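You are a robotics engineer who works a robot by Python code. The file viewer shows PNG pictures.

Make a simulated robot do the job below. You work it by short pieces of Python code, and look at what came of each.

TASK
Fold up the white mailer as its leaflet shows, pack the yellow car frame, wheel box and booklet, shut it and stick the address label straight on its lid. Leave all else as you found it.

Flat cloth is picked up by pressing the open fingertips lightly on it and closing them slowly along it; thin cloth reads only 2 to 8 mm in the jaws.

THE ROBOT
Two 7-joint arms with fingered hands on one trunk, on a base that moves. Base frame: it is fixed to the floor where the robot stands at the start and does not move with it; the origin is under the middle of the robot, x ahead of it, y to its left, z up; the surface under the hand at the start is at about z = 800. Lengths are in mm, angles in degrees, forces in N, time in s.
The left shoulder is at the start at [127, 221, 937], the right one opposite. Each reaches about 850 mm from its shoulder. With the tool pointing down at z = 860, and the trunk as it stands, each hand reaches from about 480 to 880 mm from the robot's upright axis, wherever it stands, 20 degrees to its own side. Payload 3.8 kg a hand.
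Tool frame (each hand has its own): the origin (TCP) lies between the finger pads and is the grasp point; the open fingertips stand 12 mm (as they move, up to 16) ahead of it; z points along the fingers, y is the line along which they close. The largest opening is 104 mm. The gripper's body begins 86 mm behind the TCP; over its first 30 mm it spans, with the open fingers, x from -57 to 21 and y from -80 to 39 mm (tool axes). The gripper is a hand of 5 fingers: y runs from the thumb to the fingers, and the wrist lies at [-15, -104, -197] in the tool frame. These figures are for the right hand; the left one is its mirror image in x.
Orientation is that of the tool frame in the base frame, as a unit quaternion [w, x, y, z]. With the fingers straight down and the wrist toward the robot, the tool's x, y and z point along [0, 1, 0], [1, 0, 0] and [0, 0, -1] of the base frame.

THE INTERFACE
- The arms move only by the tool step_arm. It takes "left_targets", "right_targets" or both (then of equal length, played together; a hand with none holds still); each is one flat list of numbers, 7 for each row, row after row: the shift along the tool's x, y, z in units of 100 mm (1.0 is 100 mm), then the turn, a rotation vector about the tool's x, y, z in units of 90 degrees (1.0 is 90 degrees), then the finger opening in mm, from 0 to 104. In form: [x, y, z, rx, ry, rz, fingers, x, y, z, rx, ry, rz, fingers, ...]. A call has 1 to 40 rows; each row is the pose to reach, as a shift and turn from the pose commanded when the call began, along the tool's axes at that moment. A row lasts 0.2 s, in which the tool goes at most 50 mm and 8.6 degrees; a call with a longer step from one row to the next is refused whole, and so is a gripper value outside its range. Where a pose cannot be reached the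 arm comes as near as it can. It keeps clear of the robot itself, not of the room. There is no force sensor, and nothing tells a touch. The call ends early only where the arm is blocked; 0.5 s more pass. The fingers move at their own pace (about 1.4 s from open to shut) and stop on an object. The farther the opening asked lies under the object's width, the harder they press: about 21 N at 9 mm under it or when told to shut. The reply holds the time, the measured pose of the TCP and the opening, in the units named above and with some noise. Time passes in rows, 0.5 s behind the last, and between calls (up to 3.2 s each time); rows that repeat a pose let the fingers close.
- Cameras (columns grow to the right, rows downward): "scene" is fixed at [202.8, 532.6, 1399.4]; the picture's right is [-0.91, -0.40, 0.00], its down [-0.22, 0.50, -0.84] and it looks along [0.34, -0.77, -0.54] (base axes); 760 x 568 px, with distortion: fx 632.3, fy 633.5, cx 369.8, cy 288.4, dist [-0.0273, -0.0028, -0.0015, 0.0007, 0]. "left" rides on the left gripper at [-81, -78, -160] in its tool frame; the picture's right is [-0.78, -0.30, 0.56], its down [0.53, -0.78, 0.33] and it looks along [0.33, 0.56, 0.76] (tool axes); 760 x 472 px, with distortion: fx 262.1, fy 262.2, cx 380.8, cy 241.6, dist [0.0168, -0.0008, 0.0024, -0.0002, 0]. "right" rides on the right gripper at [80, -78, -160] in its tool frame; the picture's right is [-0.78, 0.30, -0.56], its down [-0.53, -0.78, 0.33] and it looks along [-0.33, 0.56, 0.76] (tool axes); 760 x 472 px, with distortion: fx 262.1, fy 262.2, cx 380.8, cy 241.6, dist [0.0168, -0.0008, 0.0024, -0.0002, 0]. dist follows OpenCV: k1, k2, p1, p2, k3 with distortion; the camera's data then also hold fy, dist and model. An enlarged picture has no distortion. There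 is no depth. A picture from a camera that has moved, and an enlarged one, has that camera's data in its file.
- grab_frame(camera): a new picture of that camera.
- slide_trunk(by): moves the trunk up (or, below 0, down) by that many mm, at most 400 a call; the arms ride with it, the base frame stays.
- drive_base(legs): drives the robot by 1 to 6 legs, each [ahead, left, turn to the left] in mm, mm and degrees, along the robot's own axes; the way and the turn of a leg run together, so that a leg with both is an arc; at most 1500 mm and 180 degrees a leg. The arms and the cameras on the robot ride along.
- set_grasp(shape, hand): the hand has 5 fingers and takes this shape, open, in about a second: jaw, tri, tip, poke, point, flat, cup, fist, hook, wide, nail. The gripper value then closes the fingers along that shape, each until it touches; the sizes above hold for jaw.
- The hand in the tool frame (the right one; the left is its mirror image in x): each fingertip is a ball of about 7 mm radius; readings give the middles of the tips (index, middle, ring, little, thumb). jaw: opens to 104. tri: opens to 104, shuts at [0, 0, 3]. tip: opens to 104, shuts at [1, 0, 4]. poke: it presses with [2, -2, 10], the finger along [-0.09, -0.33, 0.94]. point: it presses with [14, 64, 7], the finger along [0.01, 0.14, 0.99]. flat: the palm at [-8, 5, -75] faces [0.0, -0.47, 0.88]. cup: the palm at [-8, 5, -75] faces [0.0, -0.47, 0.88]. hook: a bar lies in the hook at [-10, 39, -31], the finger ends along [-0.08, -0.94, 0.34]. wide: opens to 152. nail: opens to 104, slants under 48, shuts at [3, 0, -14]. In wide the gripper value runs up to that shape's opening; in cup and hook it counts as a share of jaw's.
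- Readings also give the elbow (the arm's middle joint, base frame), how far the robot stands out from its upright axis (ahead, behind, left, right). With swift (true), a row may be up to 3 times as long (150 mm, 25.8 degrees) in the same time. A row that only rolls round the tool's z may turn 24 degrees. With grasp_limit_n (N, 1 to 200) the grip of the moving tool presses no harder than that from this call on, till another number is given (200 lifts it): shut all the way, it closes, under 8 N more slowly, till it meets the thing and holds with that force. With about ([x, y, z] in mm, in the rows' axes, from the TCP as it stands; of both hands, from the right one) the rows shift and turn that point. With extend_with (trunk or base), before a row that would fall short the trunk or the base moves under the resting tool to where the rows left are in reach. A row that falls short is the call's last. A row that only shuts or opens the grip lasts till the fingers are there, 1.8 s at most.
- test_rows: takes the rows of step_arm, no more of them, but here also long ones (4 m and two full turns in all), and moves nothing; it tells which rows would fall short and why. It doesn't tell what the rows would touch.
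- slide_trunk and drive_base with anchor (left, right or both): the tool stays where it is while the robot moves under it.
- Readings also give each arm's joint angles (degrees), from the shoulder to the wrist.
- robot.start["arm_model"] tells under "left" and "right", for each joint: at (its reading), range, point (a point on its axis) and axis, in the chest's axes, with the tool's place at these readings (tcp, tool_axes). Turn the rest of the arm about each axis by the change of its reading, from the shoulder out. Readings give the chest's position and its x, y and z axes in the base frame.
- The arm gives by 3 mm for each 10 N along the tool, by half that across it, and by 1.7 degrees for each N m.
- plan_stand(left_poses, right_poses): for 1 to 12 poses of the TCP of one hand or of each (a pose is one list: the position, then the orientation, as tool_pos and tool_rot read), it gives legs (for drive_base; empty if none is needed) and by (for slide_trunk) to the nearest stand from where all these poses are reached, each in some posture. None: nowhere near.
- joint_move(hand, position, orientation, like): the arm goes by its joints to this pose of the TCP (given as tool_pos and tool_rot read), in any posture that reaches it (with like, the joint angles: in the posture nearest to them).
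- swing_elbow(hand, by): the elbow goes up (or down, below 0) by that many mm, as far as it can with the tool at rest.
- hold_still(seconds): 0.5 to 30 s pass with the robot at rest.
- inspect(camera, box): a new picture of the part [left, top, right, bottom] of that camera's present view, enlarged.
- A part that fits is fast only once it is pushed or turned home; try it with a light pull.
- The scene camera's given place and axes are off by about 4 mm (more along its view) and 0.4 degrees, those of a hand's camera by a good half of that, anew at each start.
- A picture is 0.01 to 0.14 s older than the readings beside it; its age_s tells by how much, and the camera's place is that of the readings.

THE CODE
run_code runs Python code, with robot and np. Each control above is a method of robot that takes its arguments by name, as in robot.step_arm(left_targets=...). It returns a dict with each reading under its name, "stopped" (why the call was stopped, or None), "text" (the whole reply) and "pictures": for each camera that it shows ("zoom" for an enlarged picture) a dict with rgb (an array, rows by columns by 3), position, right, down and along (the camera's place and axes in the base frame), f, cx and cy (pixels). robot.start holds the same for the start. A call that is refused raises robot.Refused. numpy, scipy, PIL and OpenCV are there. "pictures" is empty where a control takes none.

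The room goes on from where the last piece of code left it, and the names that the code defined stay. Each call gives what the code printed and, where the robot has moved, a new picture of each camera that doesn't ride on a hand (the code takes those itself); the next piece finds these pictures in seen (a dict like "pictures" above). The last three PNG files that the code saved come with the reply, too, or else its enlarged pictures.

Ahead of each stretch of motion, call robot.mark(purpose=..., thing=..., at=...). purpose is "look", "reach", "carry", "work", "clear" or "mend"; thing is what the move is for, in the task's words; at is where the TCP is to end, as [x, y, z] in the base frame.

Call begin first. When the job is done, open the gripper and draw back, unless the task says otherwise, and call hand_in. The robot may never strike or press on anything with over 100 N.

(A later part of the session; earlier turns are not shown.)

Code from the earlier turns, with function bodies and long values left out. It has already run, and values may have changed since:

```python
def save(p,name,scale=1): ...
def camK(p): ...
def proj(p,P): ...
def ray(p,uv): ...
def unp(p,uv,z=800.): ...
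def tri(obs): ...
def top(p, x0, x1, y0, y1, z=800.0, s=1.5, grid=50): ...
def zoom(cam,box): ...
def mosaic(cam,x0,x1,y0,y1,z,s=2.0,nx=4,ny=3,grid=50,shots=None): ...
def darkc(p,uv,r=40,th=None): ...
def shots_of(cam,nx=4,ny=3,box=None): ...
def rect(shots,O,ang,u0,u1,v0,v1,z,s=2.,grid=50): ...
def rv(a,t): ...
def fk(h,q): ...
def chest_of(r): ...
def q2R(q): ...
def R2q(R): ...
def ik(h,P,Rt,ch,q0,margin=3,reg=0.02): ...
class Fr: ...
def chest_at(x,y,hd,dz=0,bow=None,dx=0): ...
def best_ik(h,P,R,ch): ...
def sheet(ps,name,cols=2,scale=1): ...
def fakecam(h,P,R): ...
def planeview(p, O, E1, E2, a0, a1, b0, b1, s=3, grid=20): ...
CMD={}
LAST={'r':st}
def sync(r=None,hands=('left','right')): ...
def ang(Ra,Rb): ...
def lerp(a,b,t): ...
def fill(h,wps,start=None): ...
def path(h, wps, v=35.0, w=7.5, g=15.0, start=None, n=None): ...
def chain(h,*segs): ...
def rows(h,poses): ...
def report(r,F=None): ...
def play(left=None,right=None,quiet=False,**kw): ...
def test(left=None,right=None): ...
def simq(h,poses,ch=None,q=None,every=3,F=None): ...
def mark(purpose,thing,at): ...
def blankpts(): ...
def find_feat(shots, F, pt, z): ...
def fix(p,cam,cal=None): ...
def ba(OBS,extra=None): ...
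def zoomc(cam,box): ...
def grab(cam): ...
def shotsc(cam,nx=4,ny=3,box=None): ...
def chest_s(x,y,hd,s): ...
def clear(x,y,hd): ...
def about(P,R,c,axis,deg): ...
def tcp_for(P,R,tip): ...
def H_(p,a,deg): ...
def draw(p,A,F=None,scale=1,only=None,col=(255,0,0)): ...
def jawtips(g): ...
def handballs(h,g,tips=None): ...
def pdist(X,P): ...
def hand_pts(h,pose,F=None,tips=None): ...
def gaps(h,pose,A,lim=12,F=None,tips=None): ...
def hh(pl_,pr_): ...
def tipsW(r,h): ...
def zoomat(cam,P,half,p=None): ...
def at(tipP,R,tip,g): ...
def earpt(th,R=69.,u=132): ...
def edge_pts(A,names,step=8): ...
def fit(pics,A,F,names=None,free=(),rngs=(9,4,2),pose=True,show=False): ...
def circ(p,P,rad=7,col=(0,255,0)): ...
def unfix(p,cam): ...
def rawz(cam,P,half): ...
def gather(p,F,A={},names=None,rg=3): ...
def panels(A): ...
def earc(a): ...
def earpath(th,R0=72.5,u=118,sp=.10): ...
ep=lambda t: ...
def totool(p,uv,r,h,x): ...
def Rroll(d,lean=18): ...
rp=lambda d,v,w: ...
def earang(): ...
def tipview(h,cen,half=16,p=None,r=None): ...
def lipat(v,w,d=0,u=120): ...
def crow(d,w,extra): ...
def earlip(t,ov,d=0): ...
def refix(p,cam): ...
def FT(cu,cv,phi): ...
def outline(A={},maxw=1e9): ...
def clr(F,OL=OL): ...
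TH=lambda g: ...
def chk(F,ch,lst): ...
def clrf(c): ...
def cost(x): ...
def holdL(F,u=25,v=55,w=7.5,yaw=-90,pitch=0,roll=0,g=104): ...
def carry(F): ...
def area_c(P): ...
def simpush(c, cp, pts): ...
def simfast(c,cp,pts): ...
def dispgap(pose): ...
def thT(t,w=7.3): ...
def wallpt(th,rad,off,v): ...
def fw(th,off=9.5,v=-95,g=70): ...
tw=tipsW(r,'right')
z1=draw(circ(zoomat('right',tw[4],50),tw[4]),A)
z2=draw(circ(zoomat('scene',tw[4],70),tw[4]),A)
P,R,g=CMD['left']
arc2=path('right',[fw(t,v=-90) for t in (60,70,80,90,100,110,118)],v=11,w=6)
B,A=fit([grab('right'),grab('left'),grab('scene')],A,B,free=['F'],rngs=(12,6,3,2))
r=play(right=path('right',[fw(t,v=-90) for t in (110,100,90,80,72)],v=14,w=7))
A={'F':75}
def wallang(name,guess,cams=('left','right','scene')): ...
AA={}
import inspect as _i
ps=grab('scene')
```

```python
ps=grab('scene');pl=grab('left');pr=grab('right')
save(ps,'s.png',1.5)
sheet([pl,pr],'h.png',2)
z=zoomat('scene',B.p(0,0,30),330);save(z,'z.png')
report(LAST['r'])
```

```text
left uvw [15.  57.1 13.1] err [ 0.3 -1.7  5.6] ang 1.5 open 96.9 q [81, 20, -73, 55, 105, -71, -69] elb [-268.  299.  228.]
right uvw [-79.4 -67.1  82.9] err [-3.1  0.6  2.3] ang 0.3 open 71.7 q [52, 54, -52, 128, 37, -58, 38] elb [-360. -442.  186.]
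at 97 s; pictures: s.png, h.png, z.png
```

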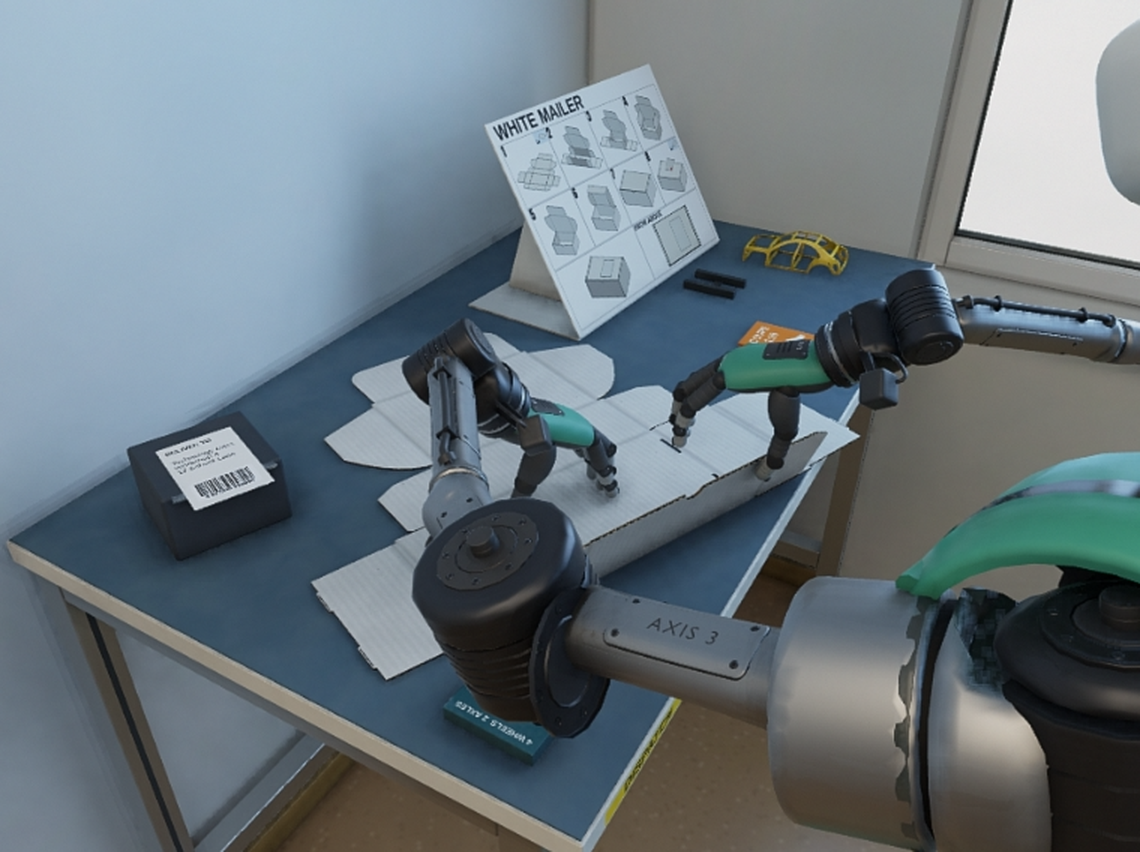

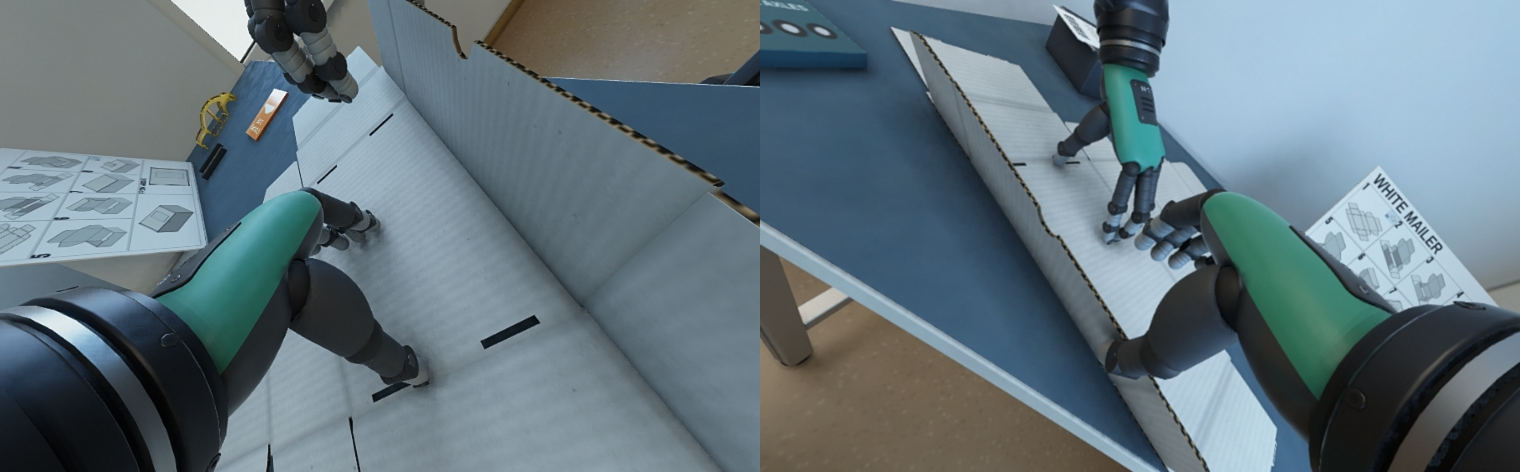

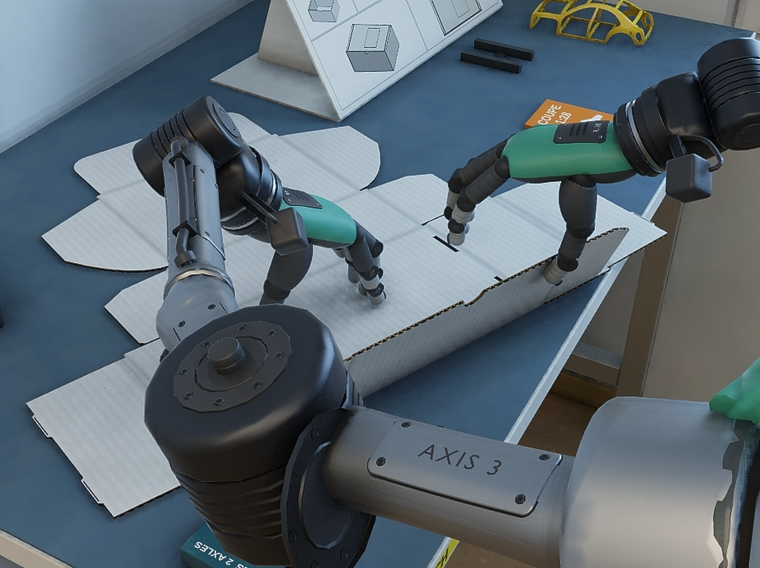

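```python
r=LAST['r'];tw=tipsW(r,'right');print(B.inv(tw).round(1))
z=zoomat('right',tw[4],40);z2=zoomat('scene',tw[4],60)
sheet([z,z2],'z.png',2)
print(wallang('F',[66,72]))
t=B.inv(tw[4])
for a in (66,68,70,72):
    th=np.radians(a);print(a, -(t[0]+79.3)*np.sin(th)-(t[2]-1.6)*np.cos(th))
```

```text
[[ -47.6  -39.9   90. ]
 [ -38.9  -53.5   89.8]
 [ -30.7  -68.7   93.1]
 [ -21.8  -81.8  107.3]
 [-111.5  -90.3   68.7]]
fit n 37 med 0.34 shift [0. 0.] ang -29.53 (-0.00) {'F': np.float64(68.4)}
fit n 27 med 0.50 shift [0. 0.] ang -29.53 (-0.00) {'F': np.float64(68.6)}
[np.float64(68.40316084489557), np.float64(68.6437619893378)]
66 2.1438471800042826
68 4.739960664894969
70 7.330299237850436
72 9.911706970330634
at 97 s; pictures: z.png
```

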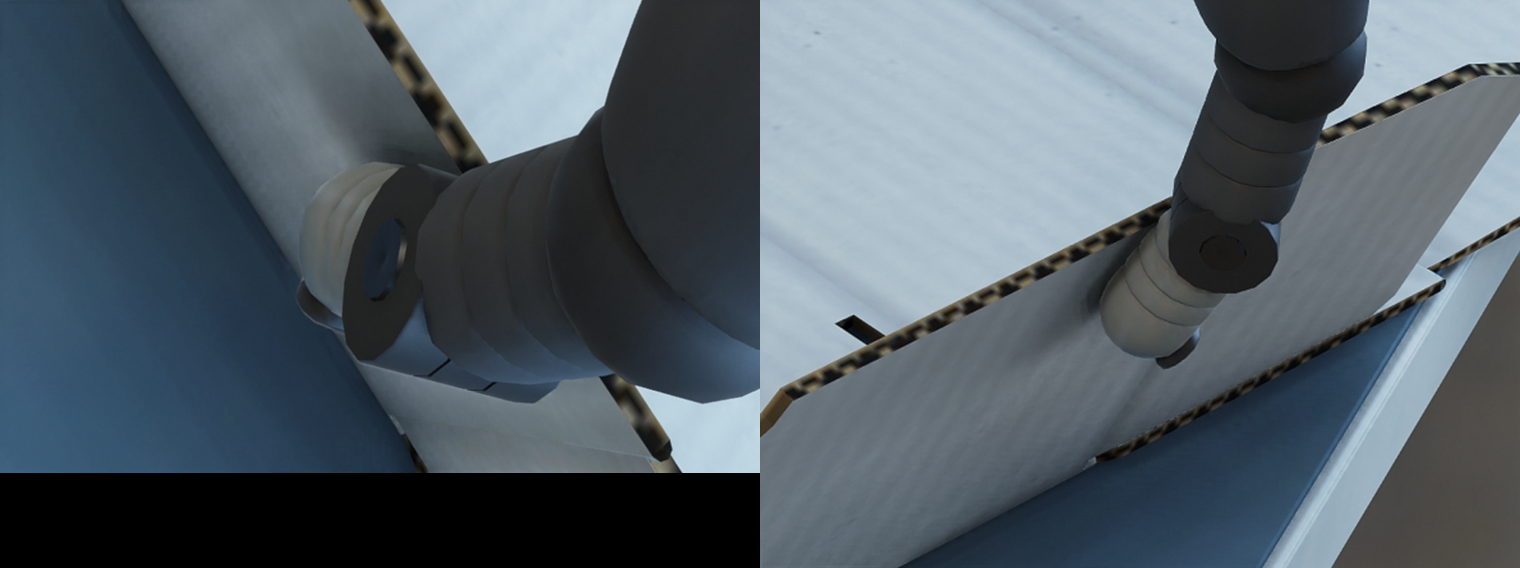

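```python
mark('work','front wall: ease off to see its spring-back',fw(45,v=-90)[0])
r=play(right=path('right',[fw(a,v=-90) for a in (65,58,50,45)],v=14,w=6))
print(wallang('F',[45,52,60,66]))
tw=tipsW(r,'right');t=B.inv(tw[4]);print(t)
sheet([zoomat('right',tw[4],60),zoomat('scene',tw[4],120)],'z.png',2)
```

```text
left uvw [14.9 57.4 13. ] err [ 0.1 -1.4  5.5] ang 1.4 open 98.3 q [81, 20, -73, 55, 105, -71, -70] elb [-268.  299.  228.]
right uvw [-112.6  -71.1   73.5] err [-2.9 -1.6  1.4] ang 0.2 open 70.7 q [27, 65, -44, 136, 5, -32, 54] elb [-437. -480.  186.]
fit n 10 med 0.44 shift [0. 0.] ang -29.53 (-0.00) {'F': np.float64(40.6)}
fit n 16 med 0.35 shift [-0.  0.] ang -29.53 (+0.00) {'F': np.float64(53.8)}
fit n 16 med 0.26 shift [-0.  0.] ang -29.53 (+0.00) {'F': np.float64(53.7)}
fit n 20 med 0.62 shift [-0. -0.] ang -29.53 (-0.00) {'F': np.float64(69.0)}
[np.float64(40.60925450308384), np.float64(53.77901696318347), np.float64(53.69141856543476), np.float64(68.97907939736245)]
[-140.43813147  -91.16804156   46.74077051]
at 98 s; pictures: scene, z.png
```

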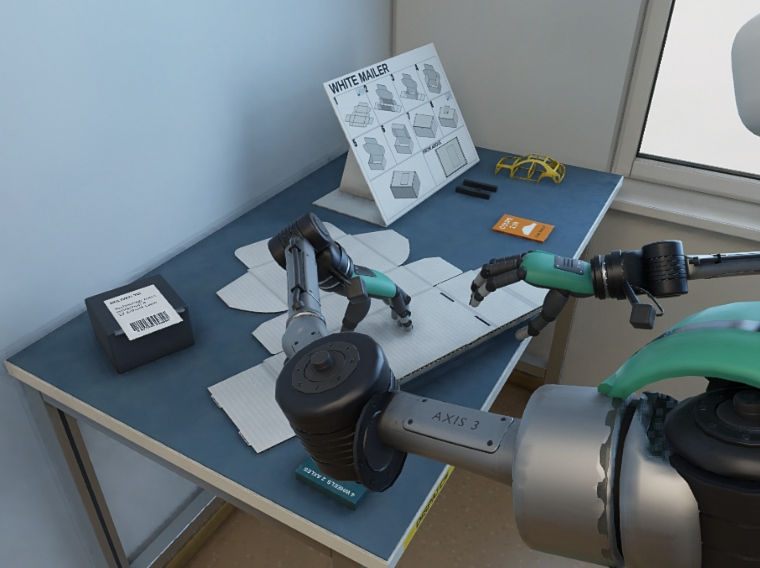

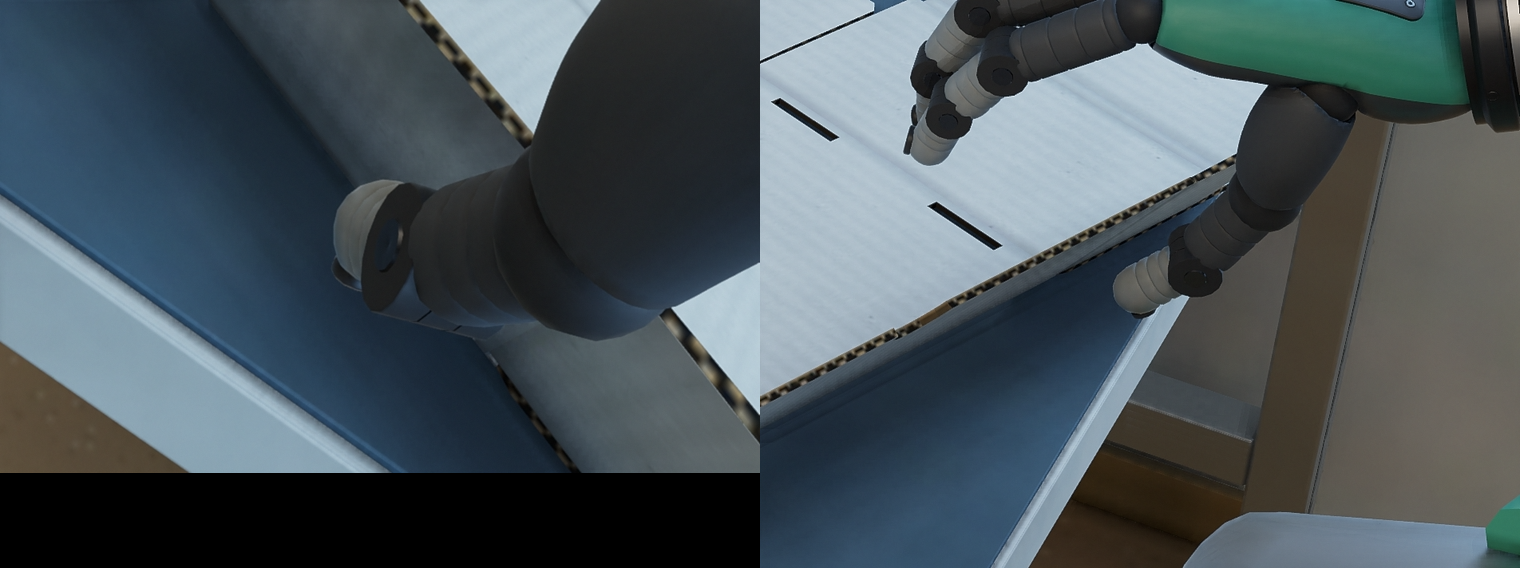

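```python
pl=grab('left');pr=grab('right');z=zoomat('scene',B.p(-100,-60,40),160)
ims=[]
for p in (pl,pr,z):
    q=dict(p)
    for a,c in ((50,(255,0,0)),(55,(0,255,0)),(60,(0,0,255))):
        q['rgb']=draw(q,{'F':a},only=['F','FL','FR'],col=c)
    ims.append(q['rgb'])
sheet(ims,'z.png',2,1.2)
```

```text
at 98 s; pictures: z.png
```

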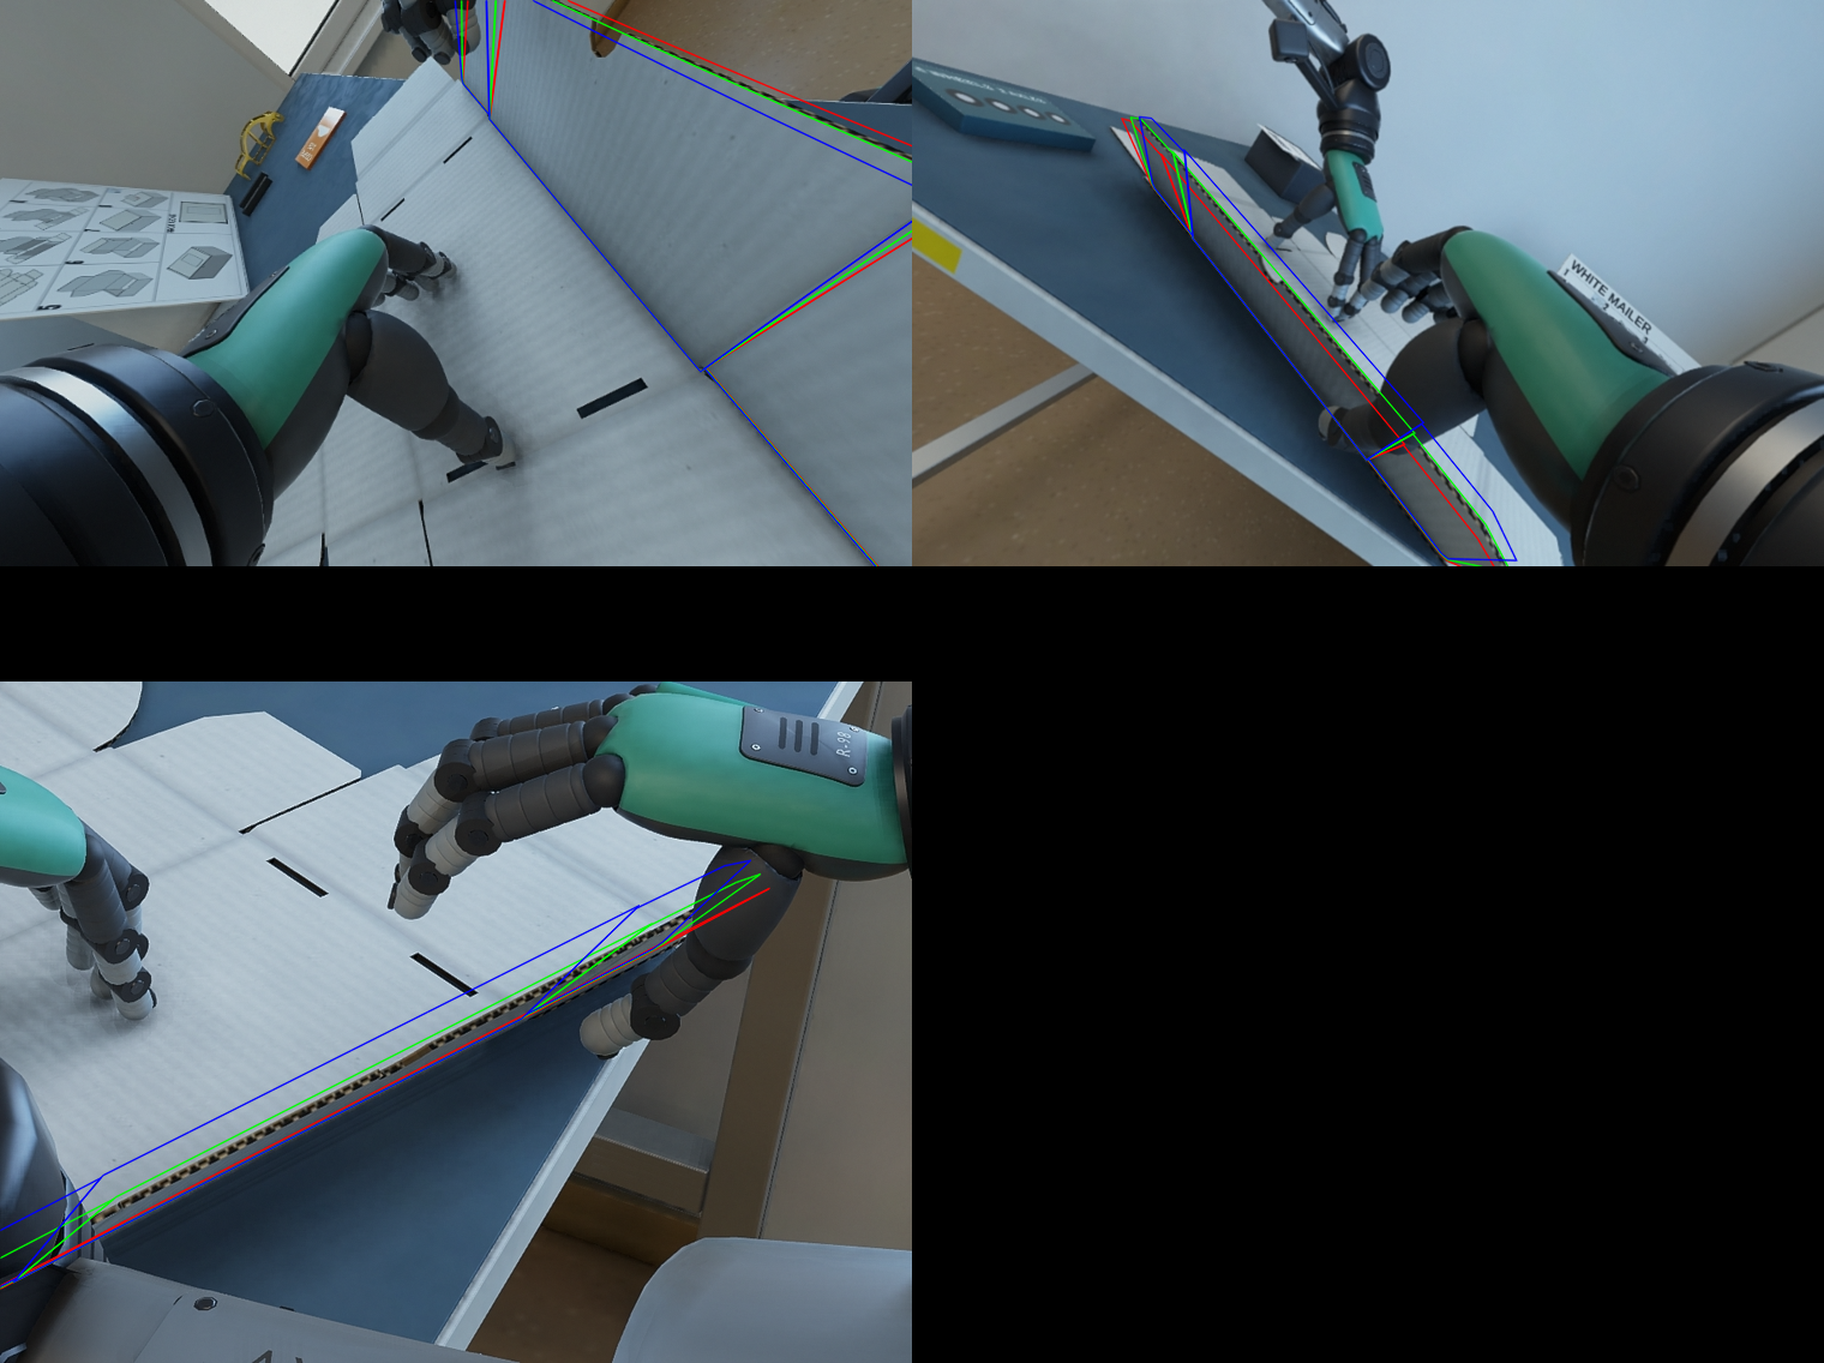

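```python
print(gaps('right',CMD['right'],{'F':53.5},20))
def fw2(th,off=9.0,v=-90):
    g=np.interp(th,[60,120,170],[70,70,50])
    return at(wallpt(th,np.interp(th,[0,15,40,120,165],[86,82,72,72,72]),off,v),B.ori(np.interp(th,[0,20,60,118],[48,40,35,25]),np.interp(th,[0,10,40,90,125,170],[36,40,38,2,-6,4])),TH(g),g)
HL=holdL(B,45,62)
for th in (56,70,90,110,125,140,155,168):
    print(th,gaps('right',fw2(th),{'F':th},10),hh(HL,fw2(th)),{k:v for k,v in gaps('left',HL,{'F':th},20).items() if k.split('-')[1][0]=='F'})
pl_=chain('left',([holdL(B,15,58,20)],dict(v=14)),([holdL(B,45,62,20)],dict(v=30)),([holdL(B,45,62,12),HL],dict(v=7)))
pr_=path('right',[fw2(a) for a in np.arange(50,169,6)],v=12,w=6)
print(len(pl_),len(pr_));test(left=pl_);test(right=pr_);simq('right',pr_);simq('left',pl_)
```

```text
{'th-F': 6}
56 {'th-F': -6} (107, np.str_('f0'), np.str_('f1')) {}
70 {'th-F': -4} (90, np.str_('f0'), np.str_('f0')) {}
90 {'th-F': -1} (66, np.str_('f0'), np.str_('f0')) {}
110 {'th-F': 0} (53, np.str_('f0'), np.str_('f0')) {}
125 {'th-F': 0} (43, np.str_('f1'), np.str_('f0')) {}
140 {'th-F': 0} (40, np.str_('f1'), np.str_('f0')) {}
155 {'th-F': 0} (39, np.str_('f1'), np.str_('f0')) {}
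168 {'th-F': -1} (39, np.str_('f1'), np.str_('f0')) {}
5 13
every row is in reach
left fingertips at the last pose, as now bent (base frame): [[498.0, -226.0, 804.0], [512.0, -235.0, 803.0], [526.0, -243.0, 807.0], [541.0, -249.0, 826.0], [562.0, -125.0, 807.0]]
every row is in reach
right fingertips at the last pose, as now bent (base frame): [[482.0, -281.0, 834.0], [481.0, -298.0, 834.0], [480.0, -314.0, 837.0], [481.0, -330.0, 851.0], [397.0, -280.0, 830.0]]
0 [37, 62, -48, 134, 18, -40, 46] 0.0 0.0 [-412. -472.  188.]
3 [54, 51, -52, 124, 40, -63, 35] 0.0 0.0 [-347. -432.  186.]
6 [63, 40, -55, 109, 48, -76, 31] 0.0 0.0 [-303. -390.  191.]
9 [66, 35, -56, 98, 49, -77, 29] 0.0 0.0 [-285. -366.  193.]
12 [62, 37, -56, 98, 43, -66, 29] 0.0 0.0 [-300. -375.  178.]
0 [82, 21, -74, 56, 104, -71, -66] 0.0 0.0 [-267.  302.  238.]
3 [84, 12, -73, 37, 105, -74, -75] 0.0 0.0 [-254.  259.  246.]
4 [83, 11, -73, 37, 105, -74, -76] 0.0 0.0 [-254.  256.  244.]
at 98 s; pictures: scene
```

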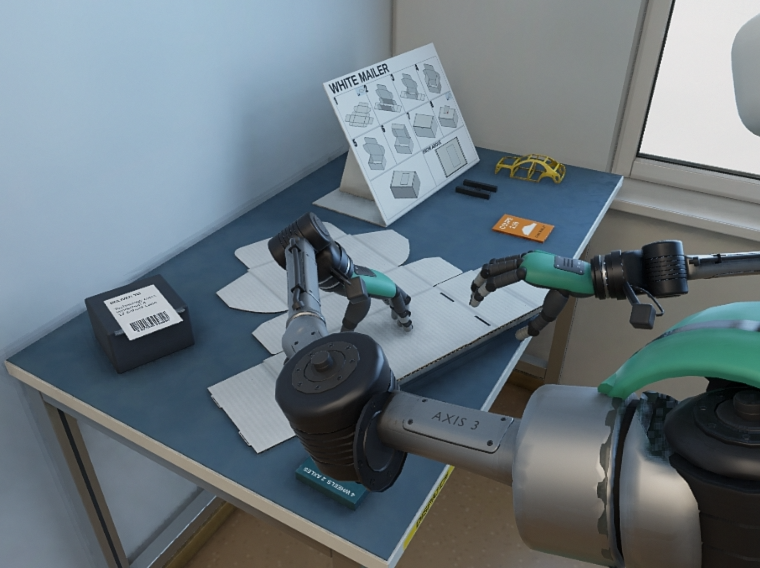

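```python
HL=holdL(B,36,60)
pl_=chain('left',([holdL(B,15,58,19)],dict(v=14)),([holdL(B,36,60,19)],dict(v=30)),([holdL(B,36,60,12),HL],dict(v=7)))
pr_=path('right',[fw2(a) for a in np.arange(50,157,5)],v=12,w=6)
pr_=[CMD['right']]*3+pr_+[pr_[-1]]*3
mark('work','front wall: fold it well over so that it stays up',pr_[-1][0])
r=play(left=pl_,right=pr_)
pl=grab('left');pr=grab('right');z=zoomat('scene',B.p(-40,-40,30),160)
ims=[]
for p in (pl,pr,z):
    q=dict(p)
    for a,c in ((150,(255,0,0)),(155,(0,255,0))):
        q['rgb']=draw(q,{'F':a},only=['F','FL','FR','base'],col=c)
    ims.append(q['rgb'])
sheet(ims,'z.png',2,1.2)
print(B.inv(tipsW(r,'right')).round(1))
```

```text
left uvw [35.4 59.4 12.8] err [-0.6 -0.6  5.3] ang 1.1 open 98.6 q [82, 16, -72, 46, 104, -72, -72] elb [-259.  280.  238.]
right uvw [ 10.5 -72.4  54.2] err [-4.2  2.4 11.2] ang 0.4 open 60.5 q [65, 37, -57, 99, 46, -70, 30] elb [-292. -374.  190.]
[[ 39.5 -52.3  50.7]
 [ 46.8 -67.7  50.9]
 [ 54.7 -81.3  53.2]
 [ 62.9 -95.7  66.4]
 [-27.7 -88.1  51.1]]
at 102 s; pictures: scene, z.png
```

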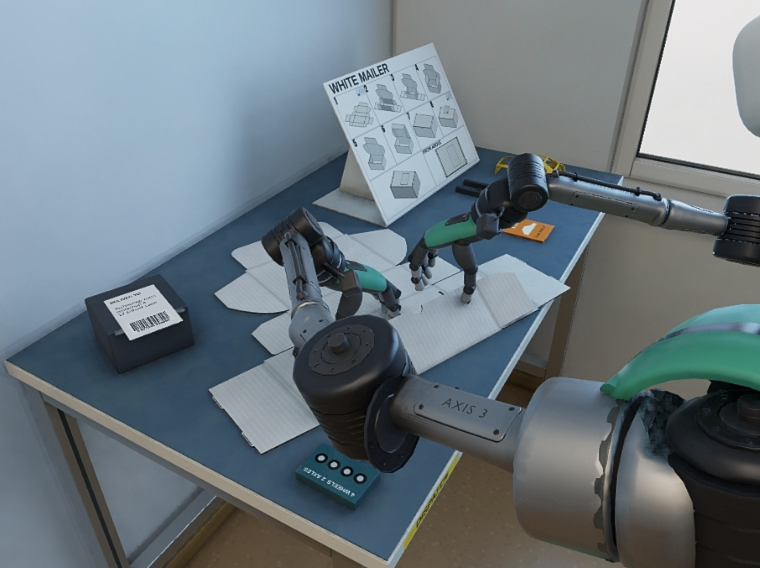

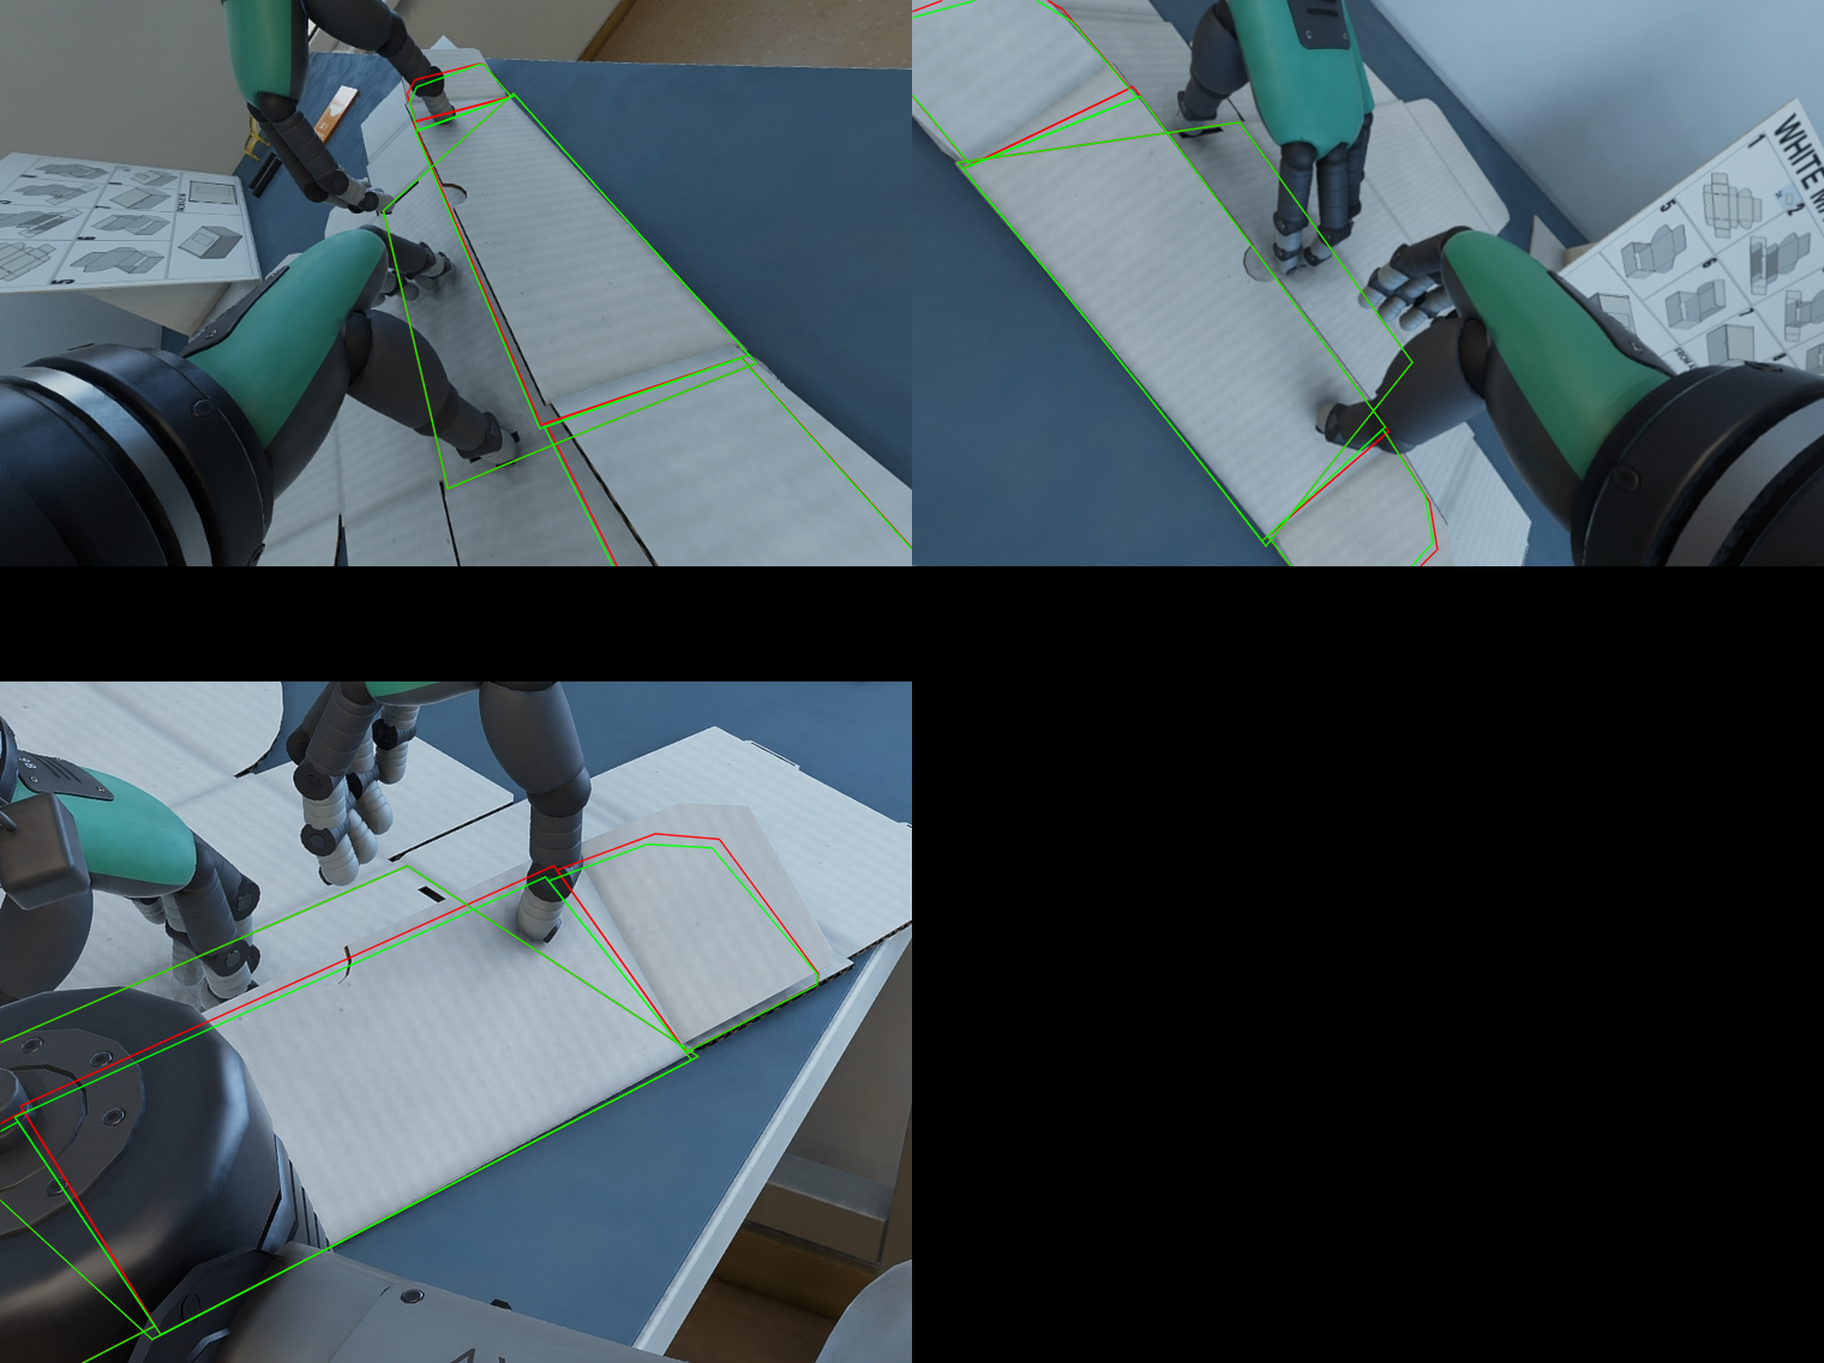

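```python
pr_=path('right',[fw2(a,off=o) for a,o in ((145,10),(130,11),(115,12),(100,14),(88,18),(78,22))],v=18,w=7)
mark('clear','front wall',pr_[-1][0])
r=play(right=pr_)
def show(key,vals,only,A=None,c=(-60,-40,40),half=170,cams=('left','right'),sc=1.2):
    A=A if A is not None else AA
    ps=[grab(c_) for c_ in cams]+[zoomat('scene',B.p(*c),half)];ims=[]
    for p in ps:
        q=dict(p)
        for a,col in zip(vals,((255,0,0),(0,255,0),(0,0,255))):
            q['rgb']=draw(q,{**A,key:a},only=only,col=col)
        ims.append(q['rgb'])
    sheet(ims,'z.png',2,sc)
show('F',(80,85,90),['F','FL','FR','base'])
print(B.inv(tipsW(r,'right')).round(1))
```

```text
left uvw [35.  58.7 12.9] err [-1.  -1.3  5.4] ang 1.2 open 99.1 q [82, 16, -72, 45, 104, -72, -72] elb [-261.  278.  238.]
right uvw [-83.7 -67.4  80. ] err [-3.4  0.5  2.3] ang 0.5 open 70.7 q [55, 52, -54, 127, 39, -64, 38] elb [-350. -438.  192.]
[[ -51.3  -40.    83.7]
 [ -42.1  -54.5   84.3]
 [ -32.7  -68.5   87.3]
 [ -28.   -81.7  101. ]
 [-118.9  -90.    68.6]]
at 104 s; pictures: scene, z.png
```

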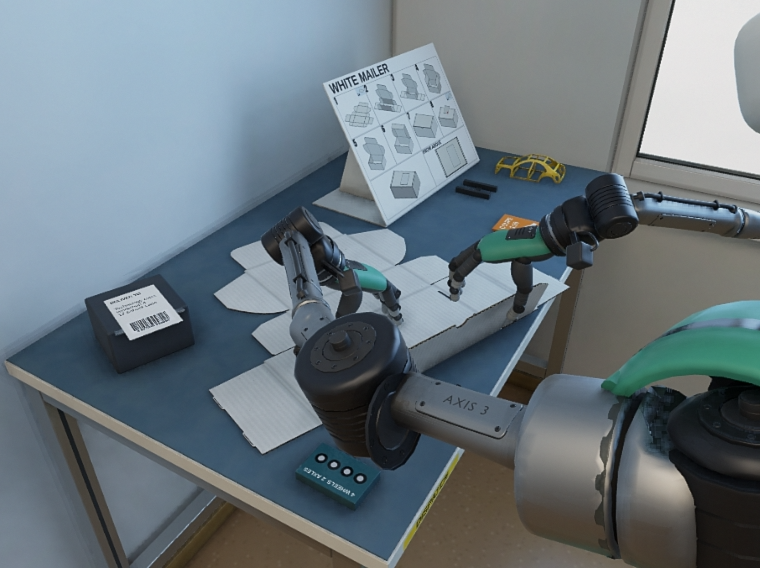

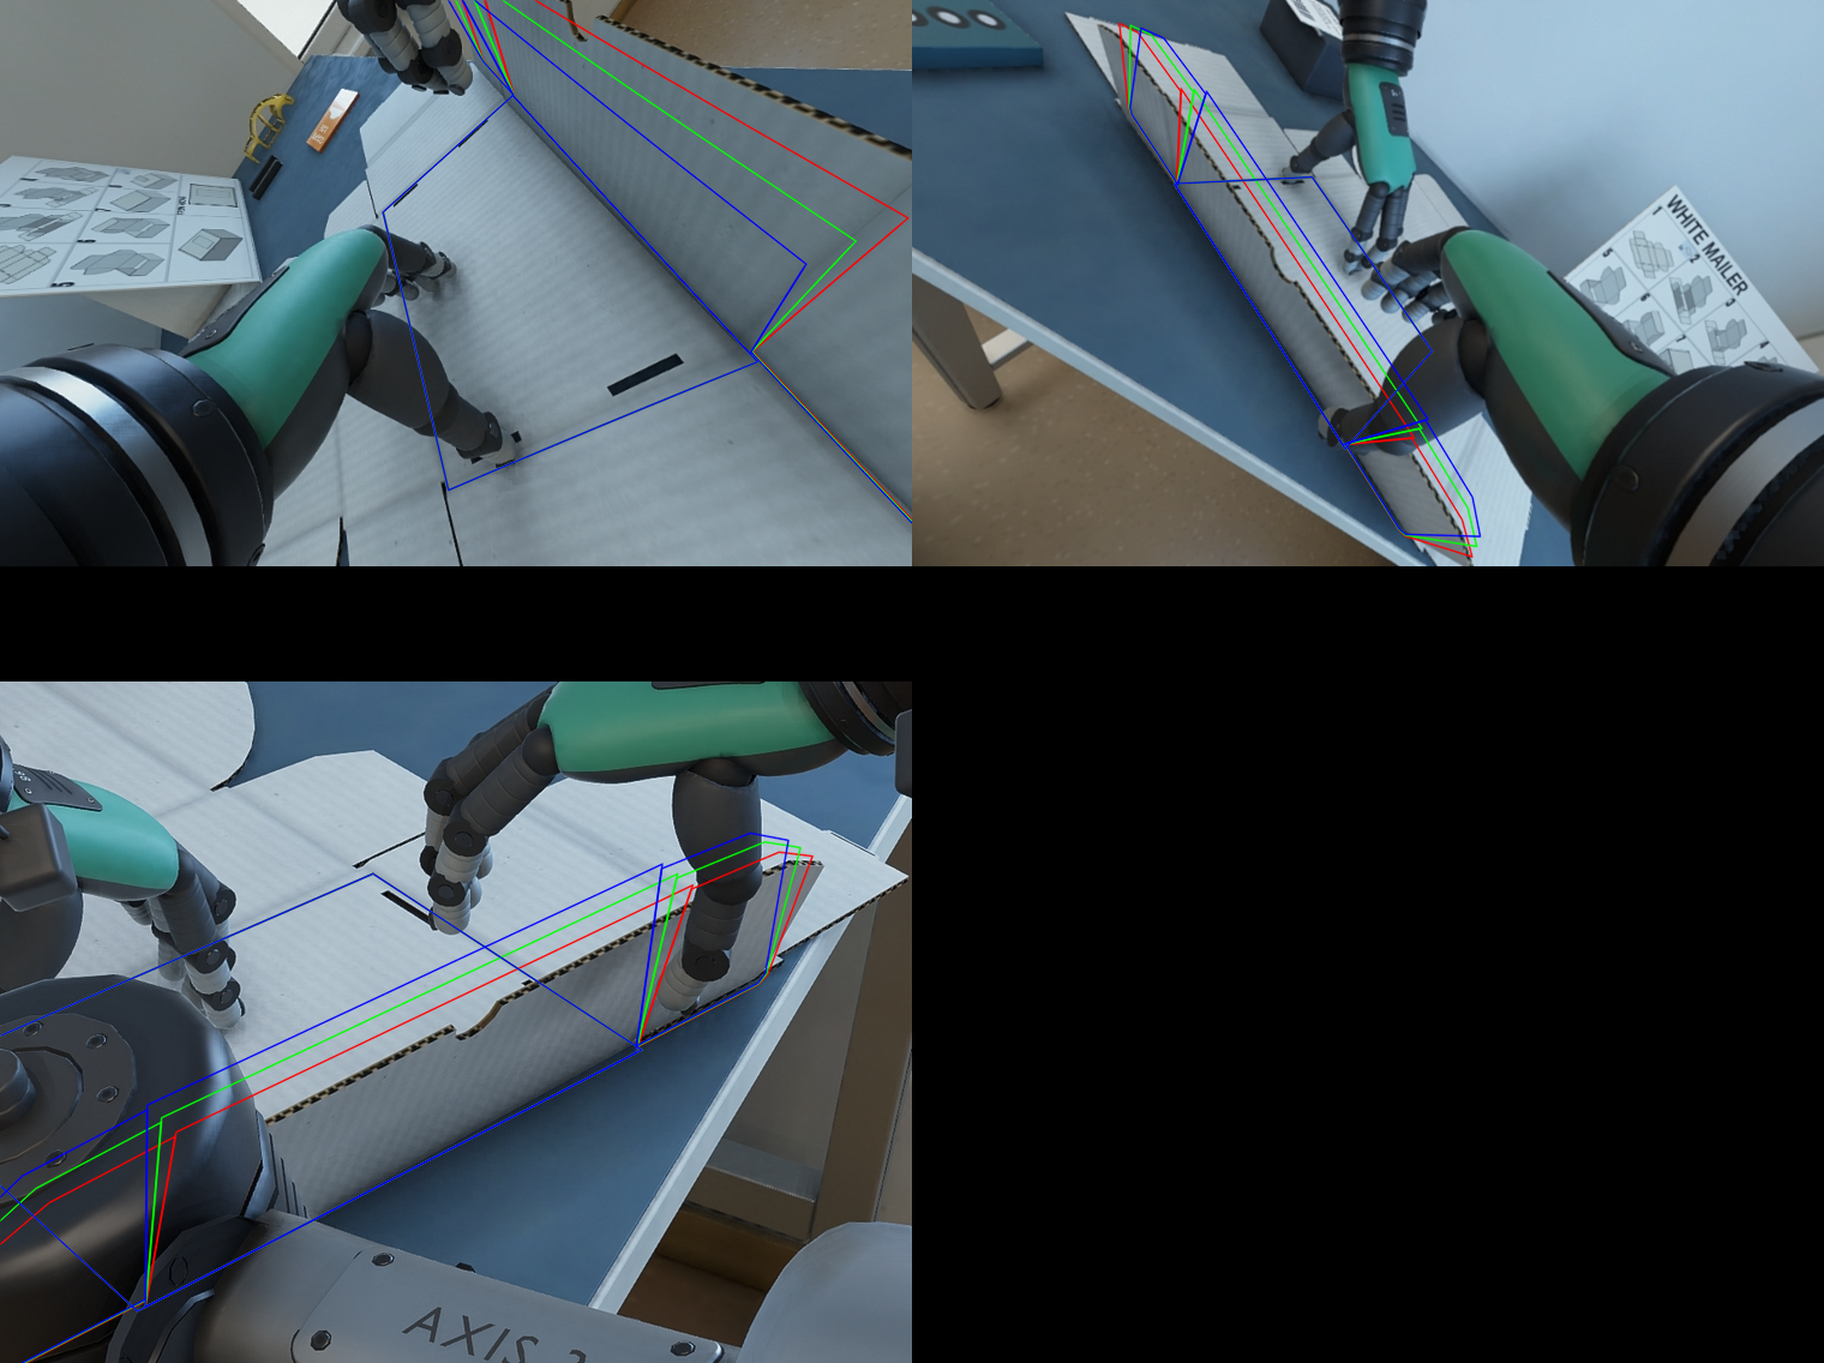

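```python
print(wallang('F',[72,75]))
pr_=path('right',[fw2(a,off=o) for a,o in ((80,12),(90,9),(100,9),(110,9),(120,9),(130,9),(140,9),(147,9))],v=16,w=7)
mark('work','front wall: press the crease and hold it so that it sets',pr_[-1][0])
r=play(right=pr_+[pr_[-1]]*2)
print(B.inv(tipsW(r,'right')).round(1))
r=robot.hold_still(seconds=6);LAST['r']=r;report(r)
print(B.inv(tipsW(r,'right')).round(1))
show('F',(140,145,150),['F','FL','FR','base'])
import shutil;shutil.copy('z.png','z0.png')
pr_=path('right',[fw2(a,off=o) for a,o in ((140,10),(130,11),(115,12),(100,14),(88,18),(78,22))],v=18,w=7)
mark('clear','front wall',pr_[-1][0])
r=play(right=pr_)
show('F',(74,80,85),['F','FL','FR','base'])
print(wallang('F',[72,76,80,85]))
```

```text
fit n 23 med 0.70 shift [-0. -0.] ang -29.53 (-0.00) {'F': np.float64(72.2)}
fit n 29 med 0.88 shift [-0. -0.] ang -29.53 (-0.00) {'F': np.float64(72.2)}
[np.float64(72.22442950327216), np.float64(72.2040153185021)]
left uvw [35.9 58.8 13.3] err [-0.1 -1.2  5.8] ang 1.2 open 99.1 q [82, 16, -72, 46, 104, -72, -72] elb [-259.  276.  236.]
right uvw [  8.9 -73.2  53.9] err [-1.4  0.9  3.9] ang 0.1 open 64.1 q [65, 37, -57, 98, 47, -72, 29] elb [-287. -373.  189.]
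[[ 38.7 -52.6  49. ]
 [ 47.2 -68.   48.9]
 [ 55.  -81.7  52.5]
 [ 62.5 -95.2  62.5]
 [-31.1 -90.5  51.9]]
left uvw [36.2 59.2 13.1] err [ 0.2 -0.8  5.6] ang 1.2 open 99.1 q [82, 16, -72, 46, 104, -72, -72] elb [-259.  276.  236.]
right uvw [  8.6 -73.6  53.7] err [-1.7  0.4  3.7] ang 0.1 open 60.2 q [65, 37, -57, 98, 47, -72, 29] elb [-287. -373.  189.]
[[ 38.4 -53.1  48.8]
 [ 46.8 -68.4  48.7]
 [ 54.7 -82.1  52.3]
 [ 59.6 -96.2  64.6]
 [-25.  -89.2  51.2]]
left uvw [36.3 59.2 13.1] err [ 0.3 -0.8  5.6] ang 1.2 open 99.1 q [82, 16, -72, 46, 104, -72, -72] elb [-259.  276.  236.]
right uvw [-81.5 -68.1  78.2] err [-1.2 -0.2  0.5] ang 0.4 open 71.1 q [55, 52, -54, 126, 39, -63, 38] elb [-349. -438.  191.]
fit n 23 med 1.10 shift [ 0. -0.] ang -29.53 (+0.00) {'F': np.float64(77.6)}
fit n 23 med 1.41 shift [ 0. -0.] ang -29.53 (+0.00) {'F': np.float64(78.3)}
fit n 22 med 1.30 shift [ 0. -0.] ang -29.53 (+0.00) {'F': np.float64(78.3)}
fit n 11 med 0.95 shift [ 0. -0.] ang -29.53 (+0.00) {'F': np.float64(86.9)}
[np.float64(77.60132651783687), np.float64(78.25915683743496), np.float64(78.32677539387123), np.float64(86.86187855370964)]
at 114 s; pictures: scene, z0.png, z.png
```

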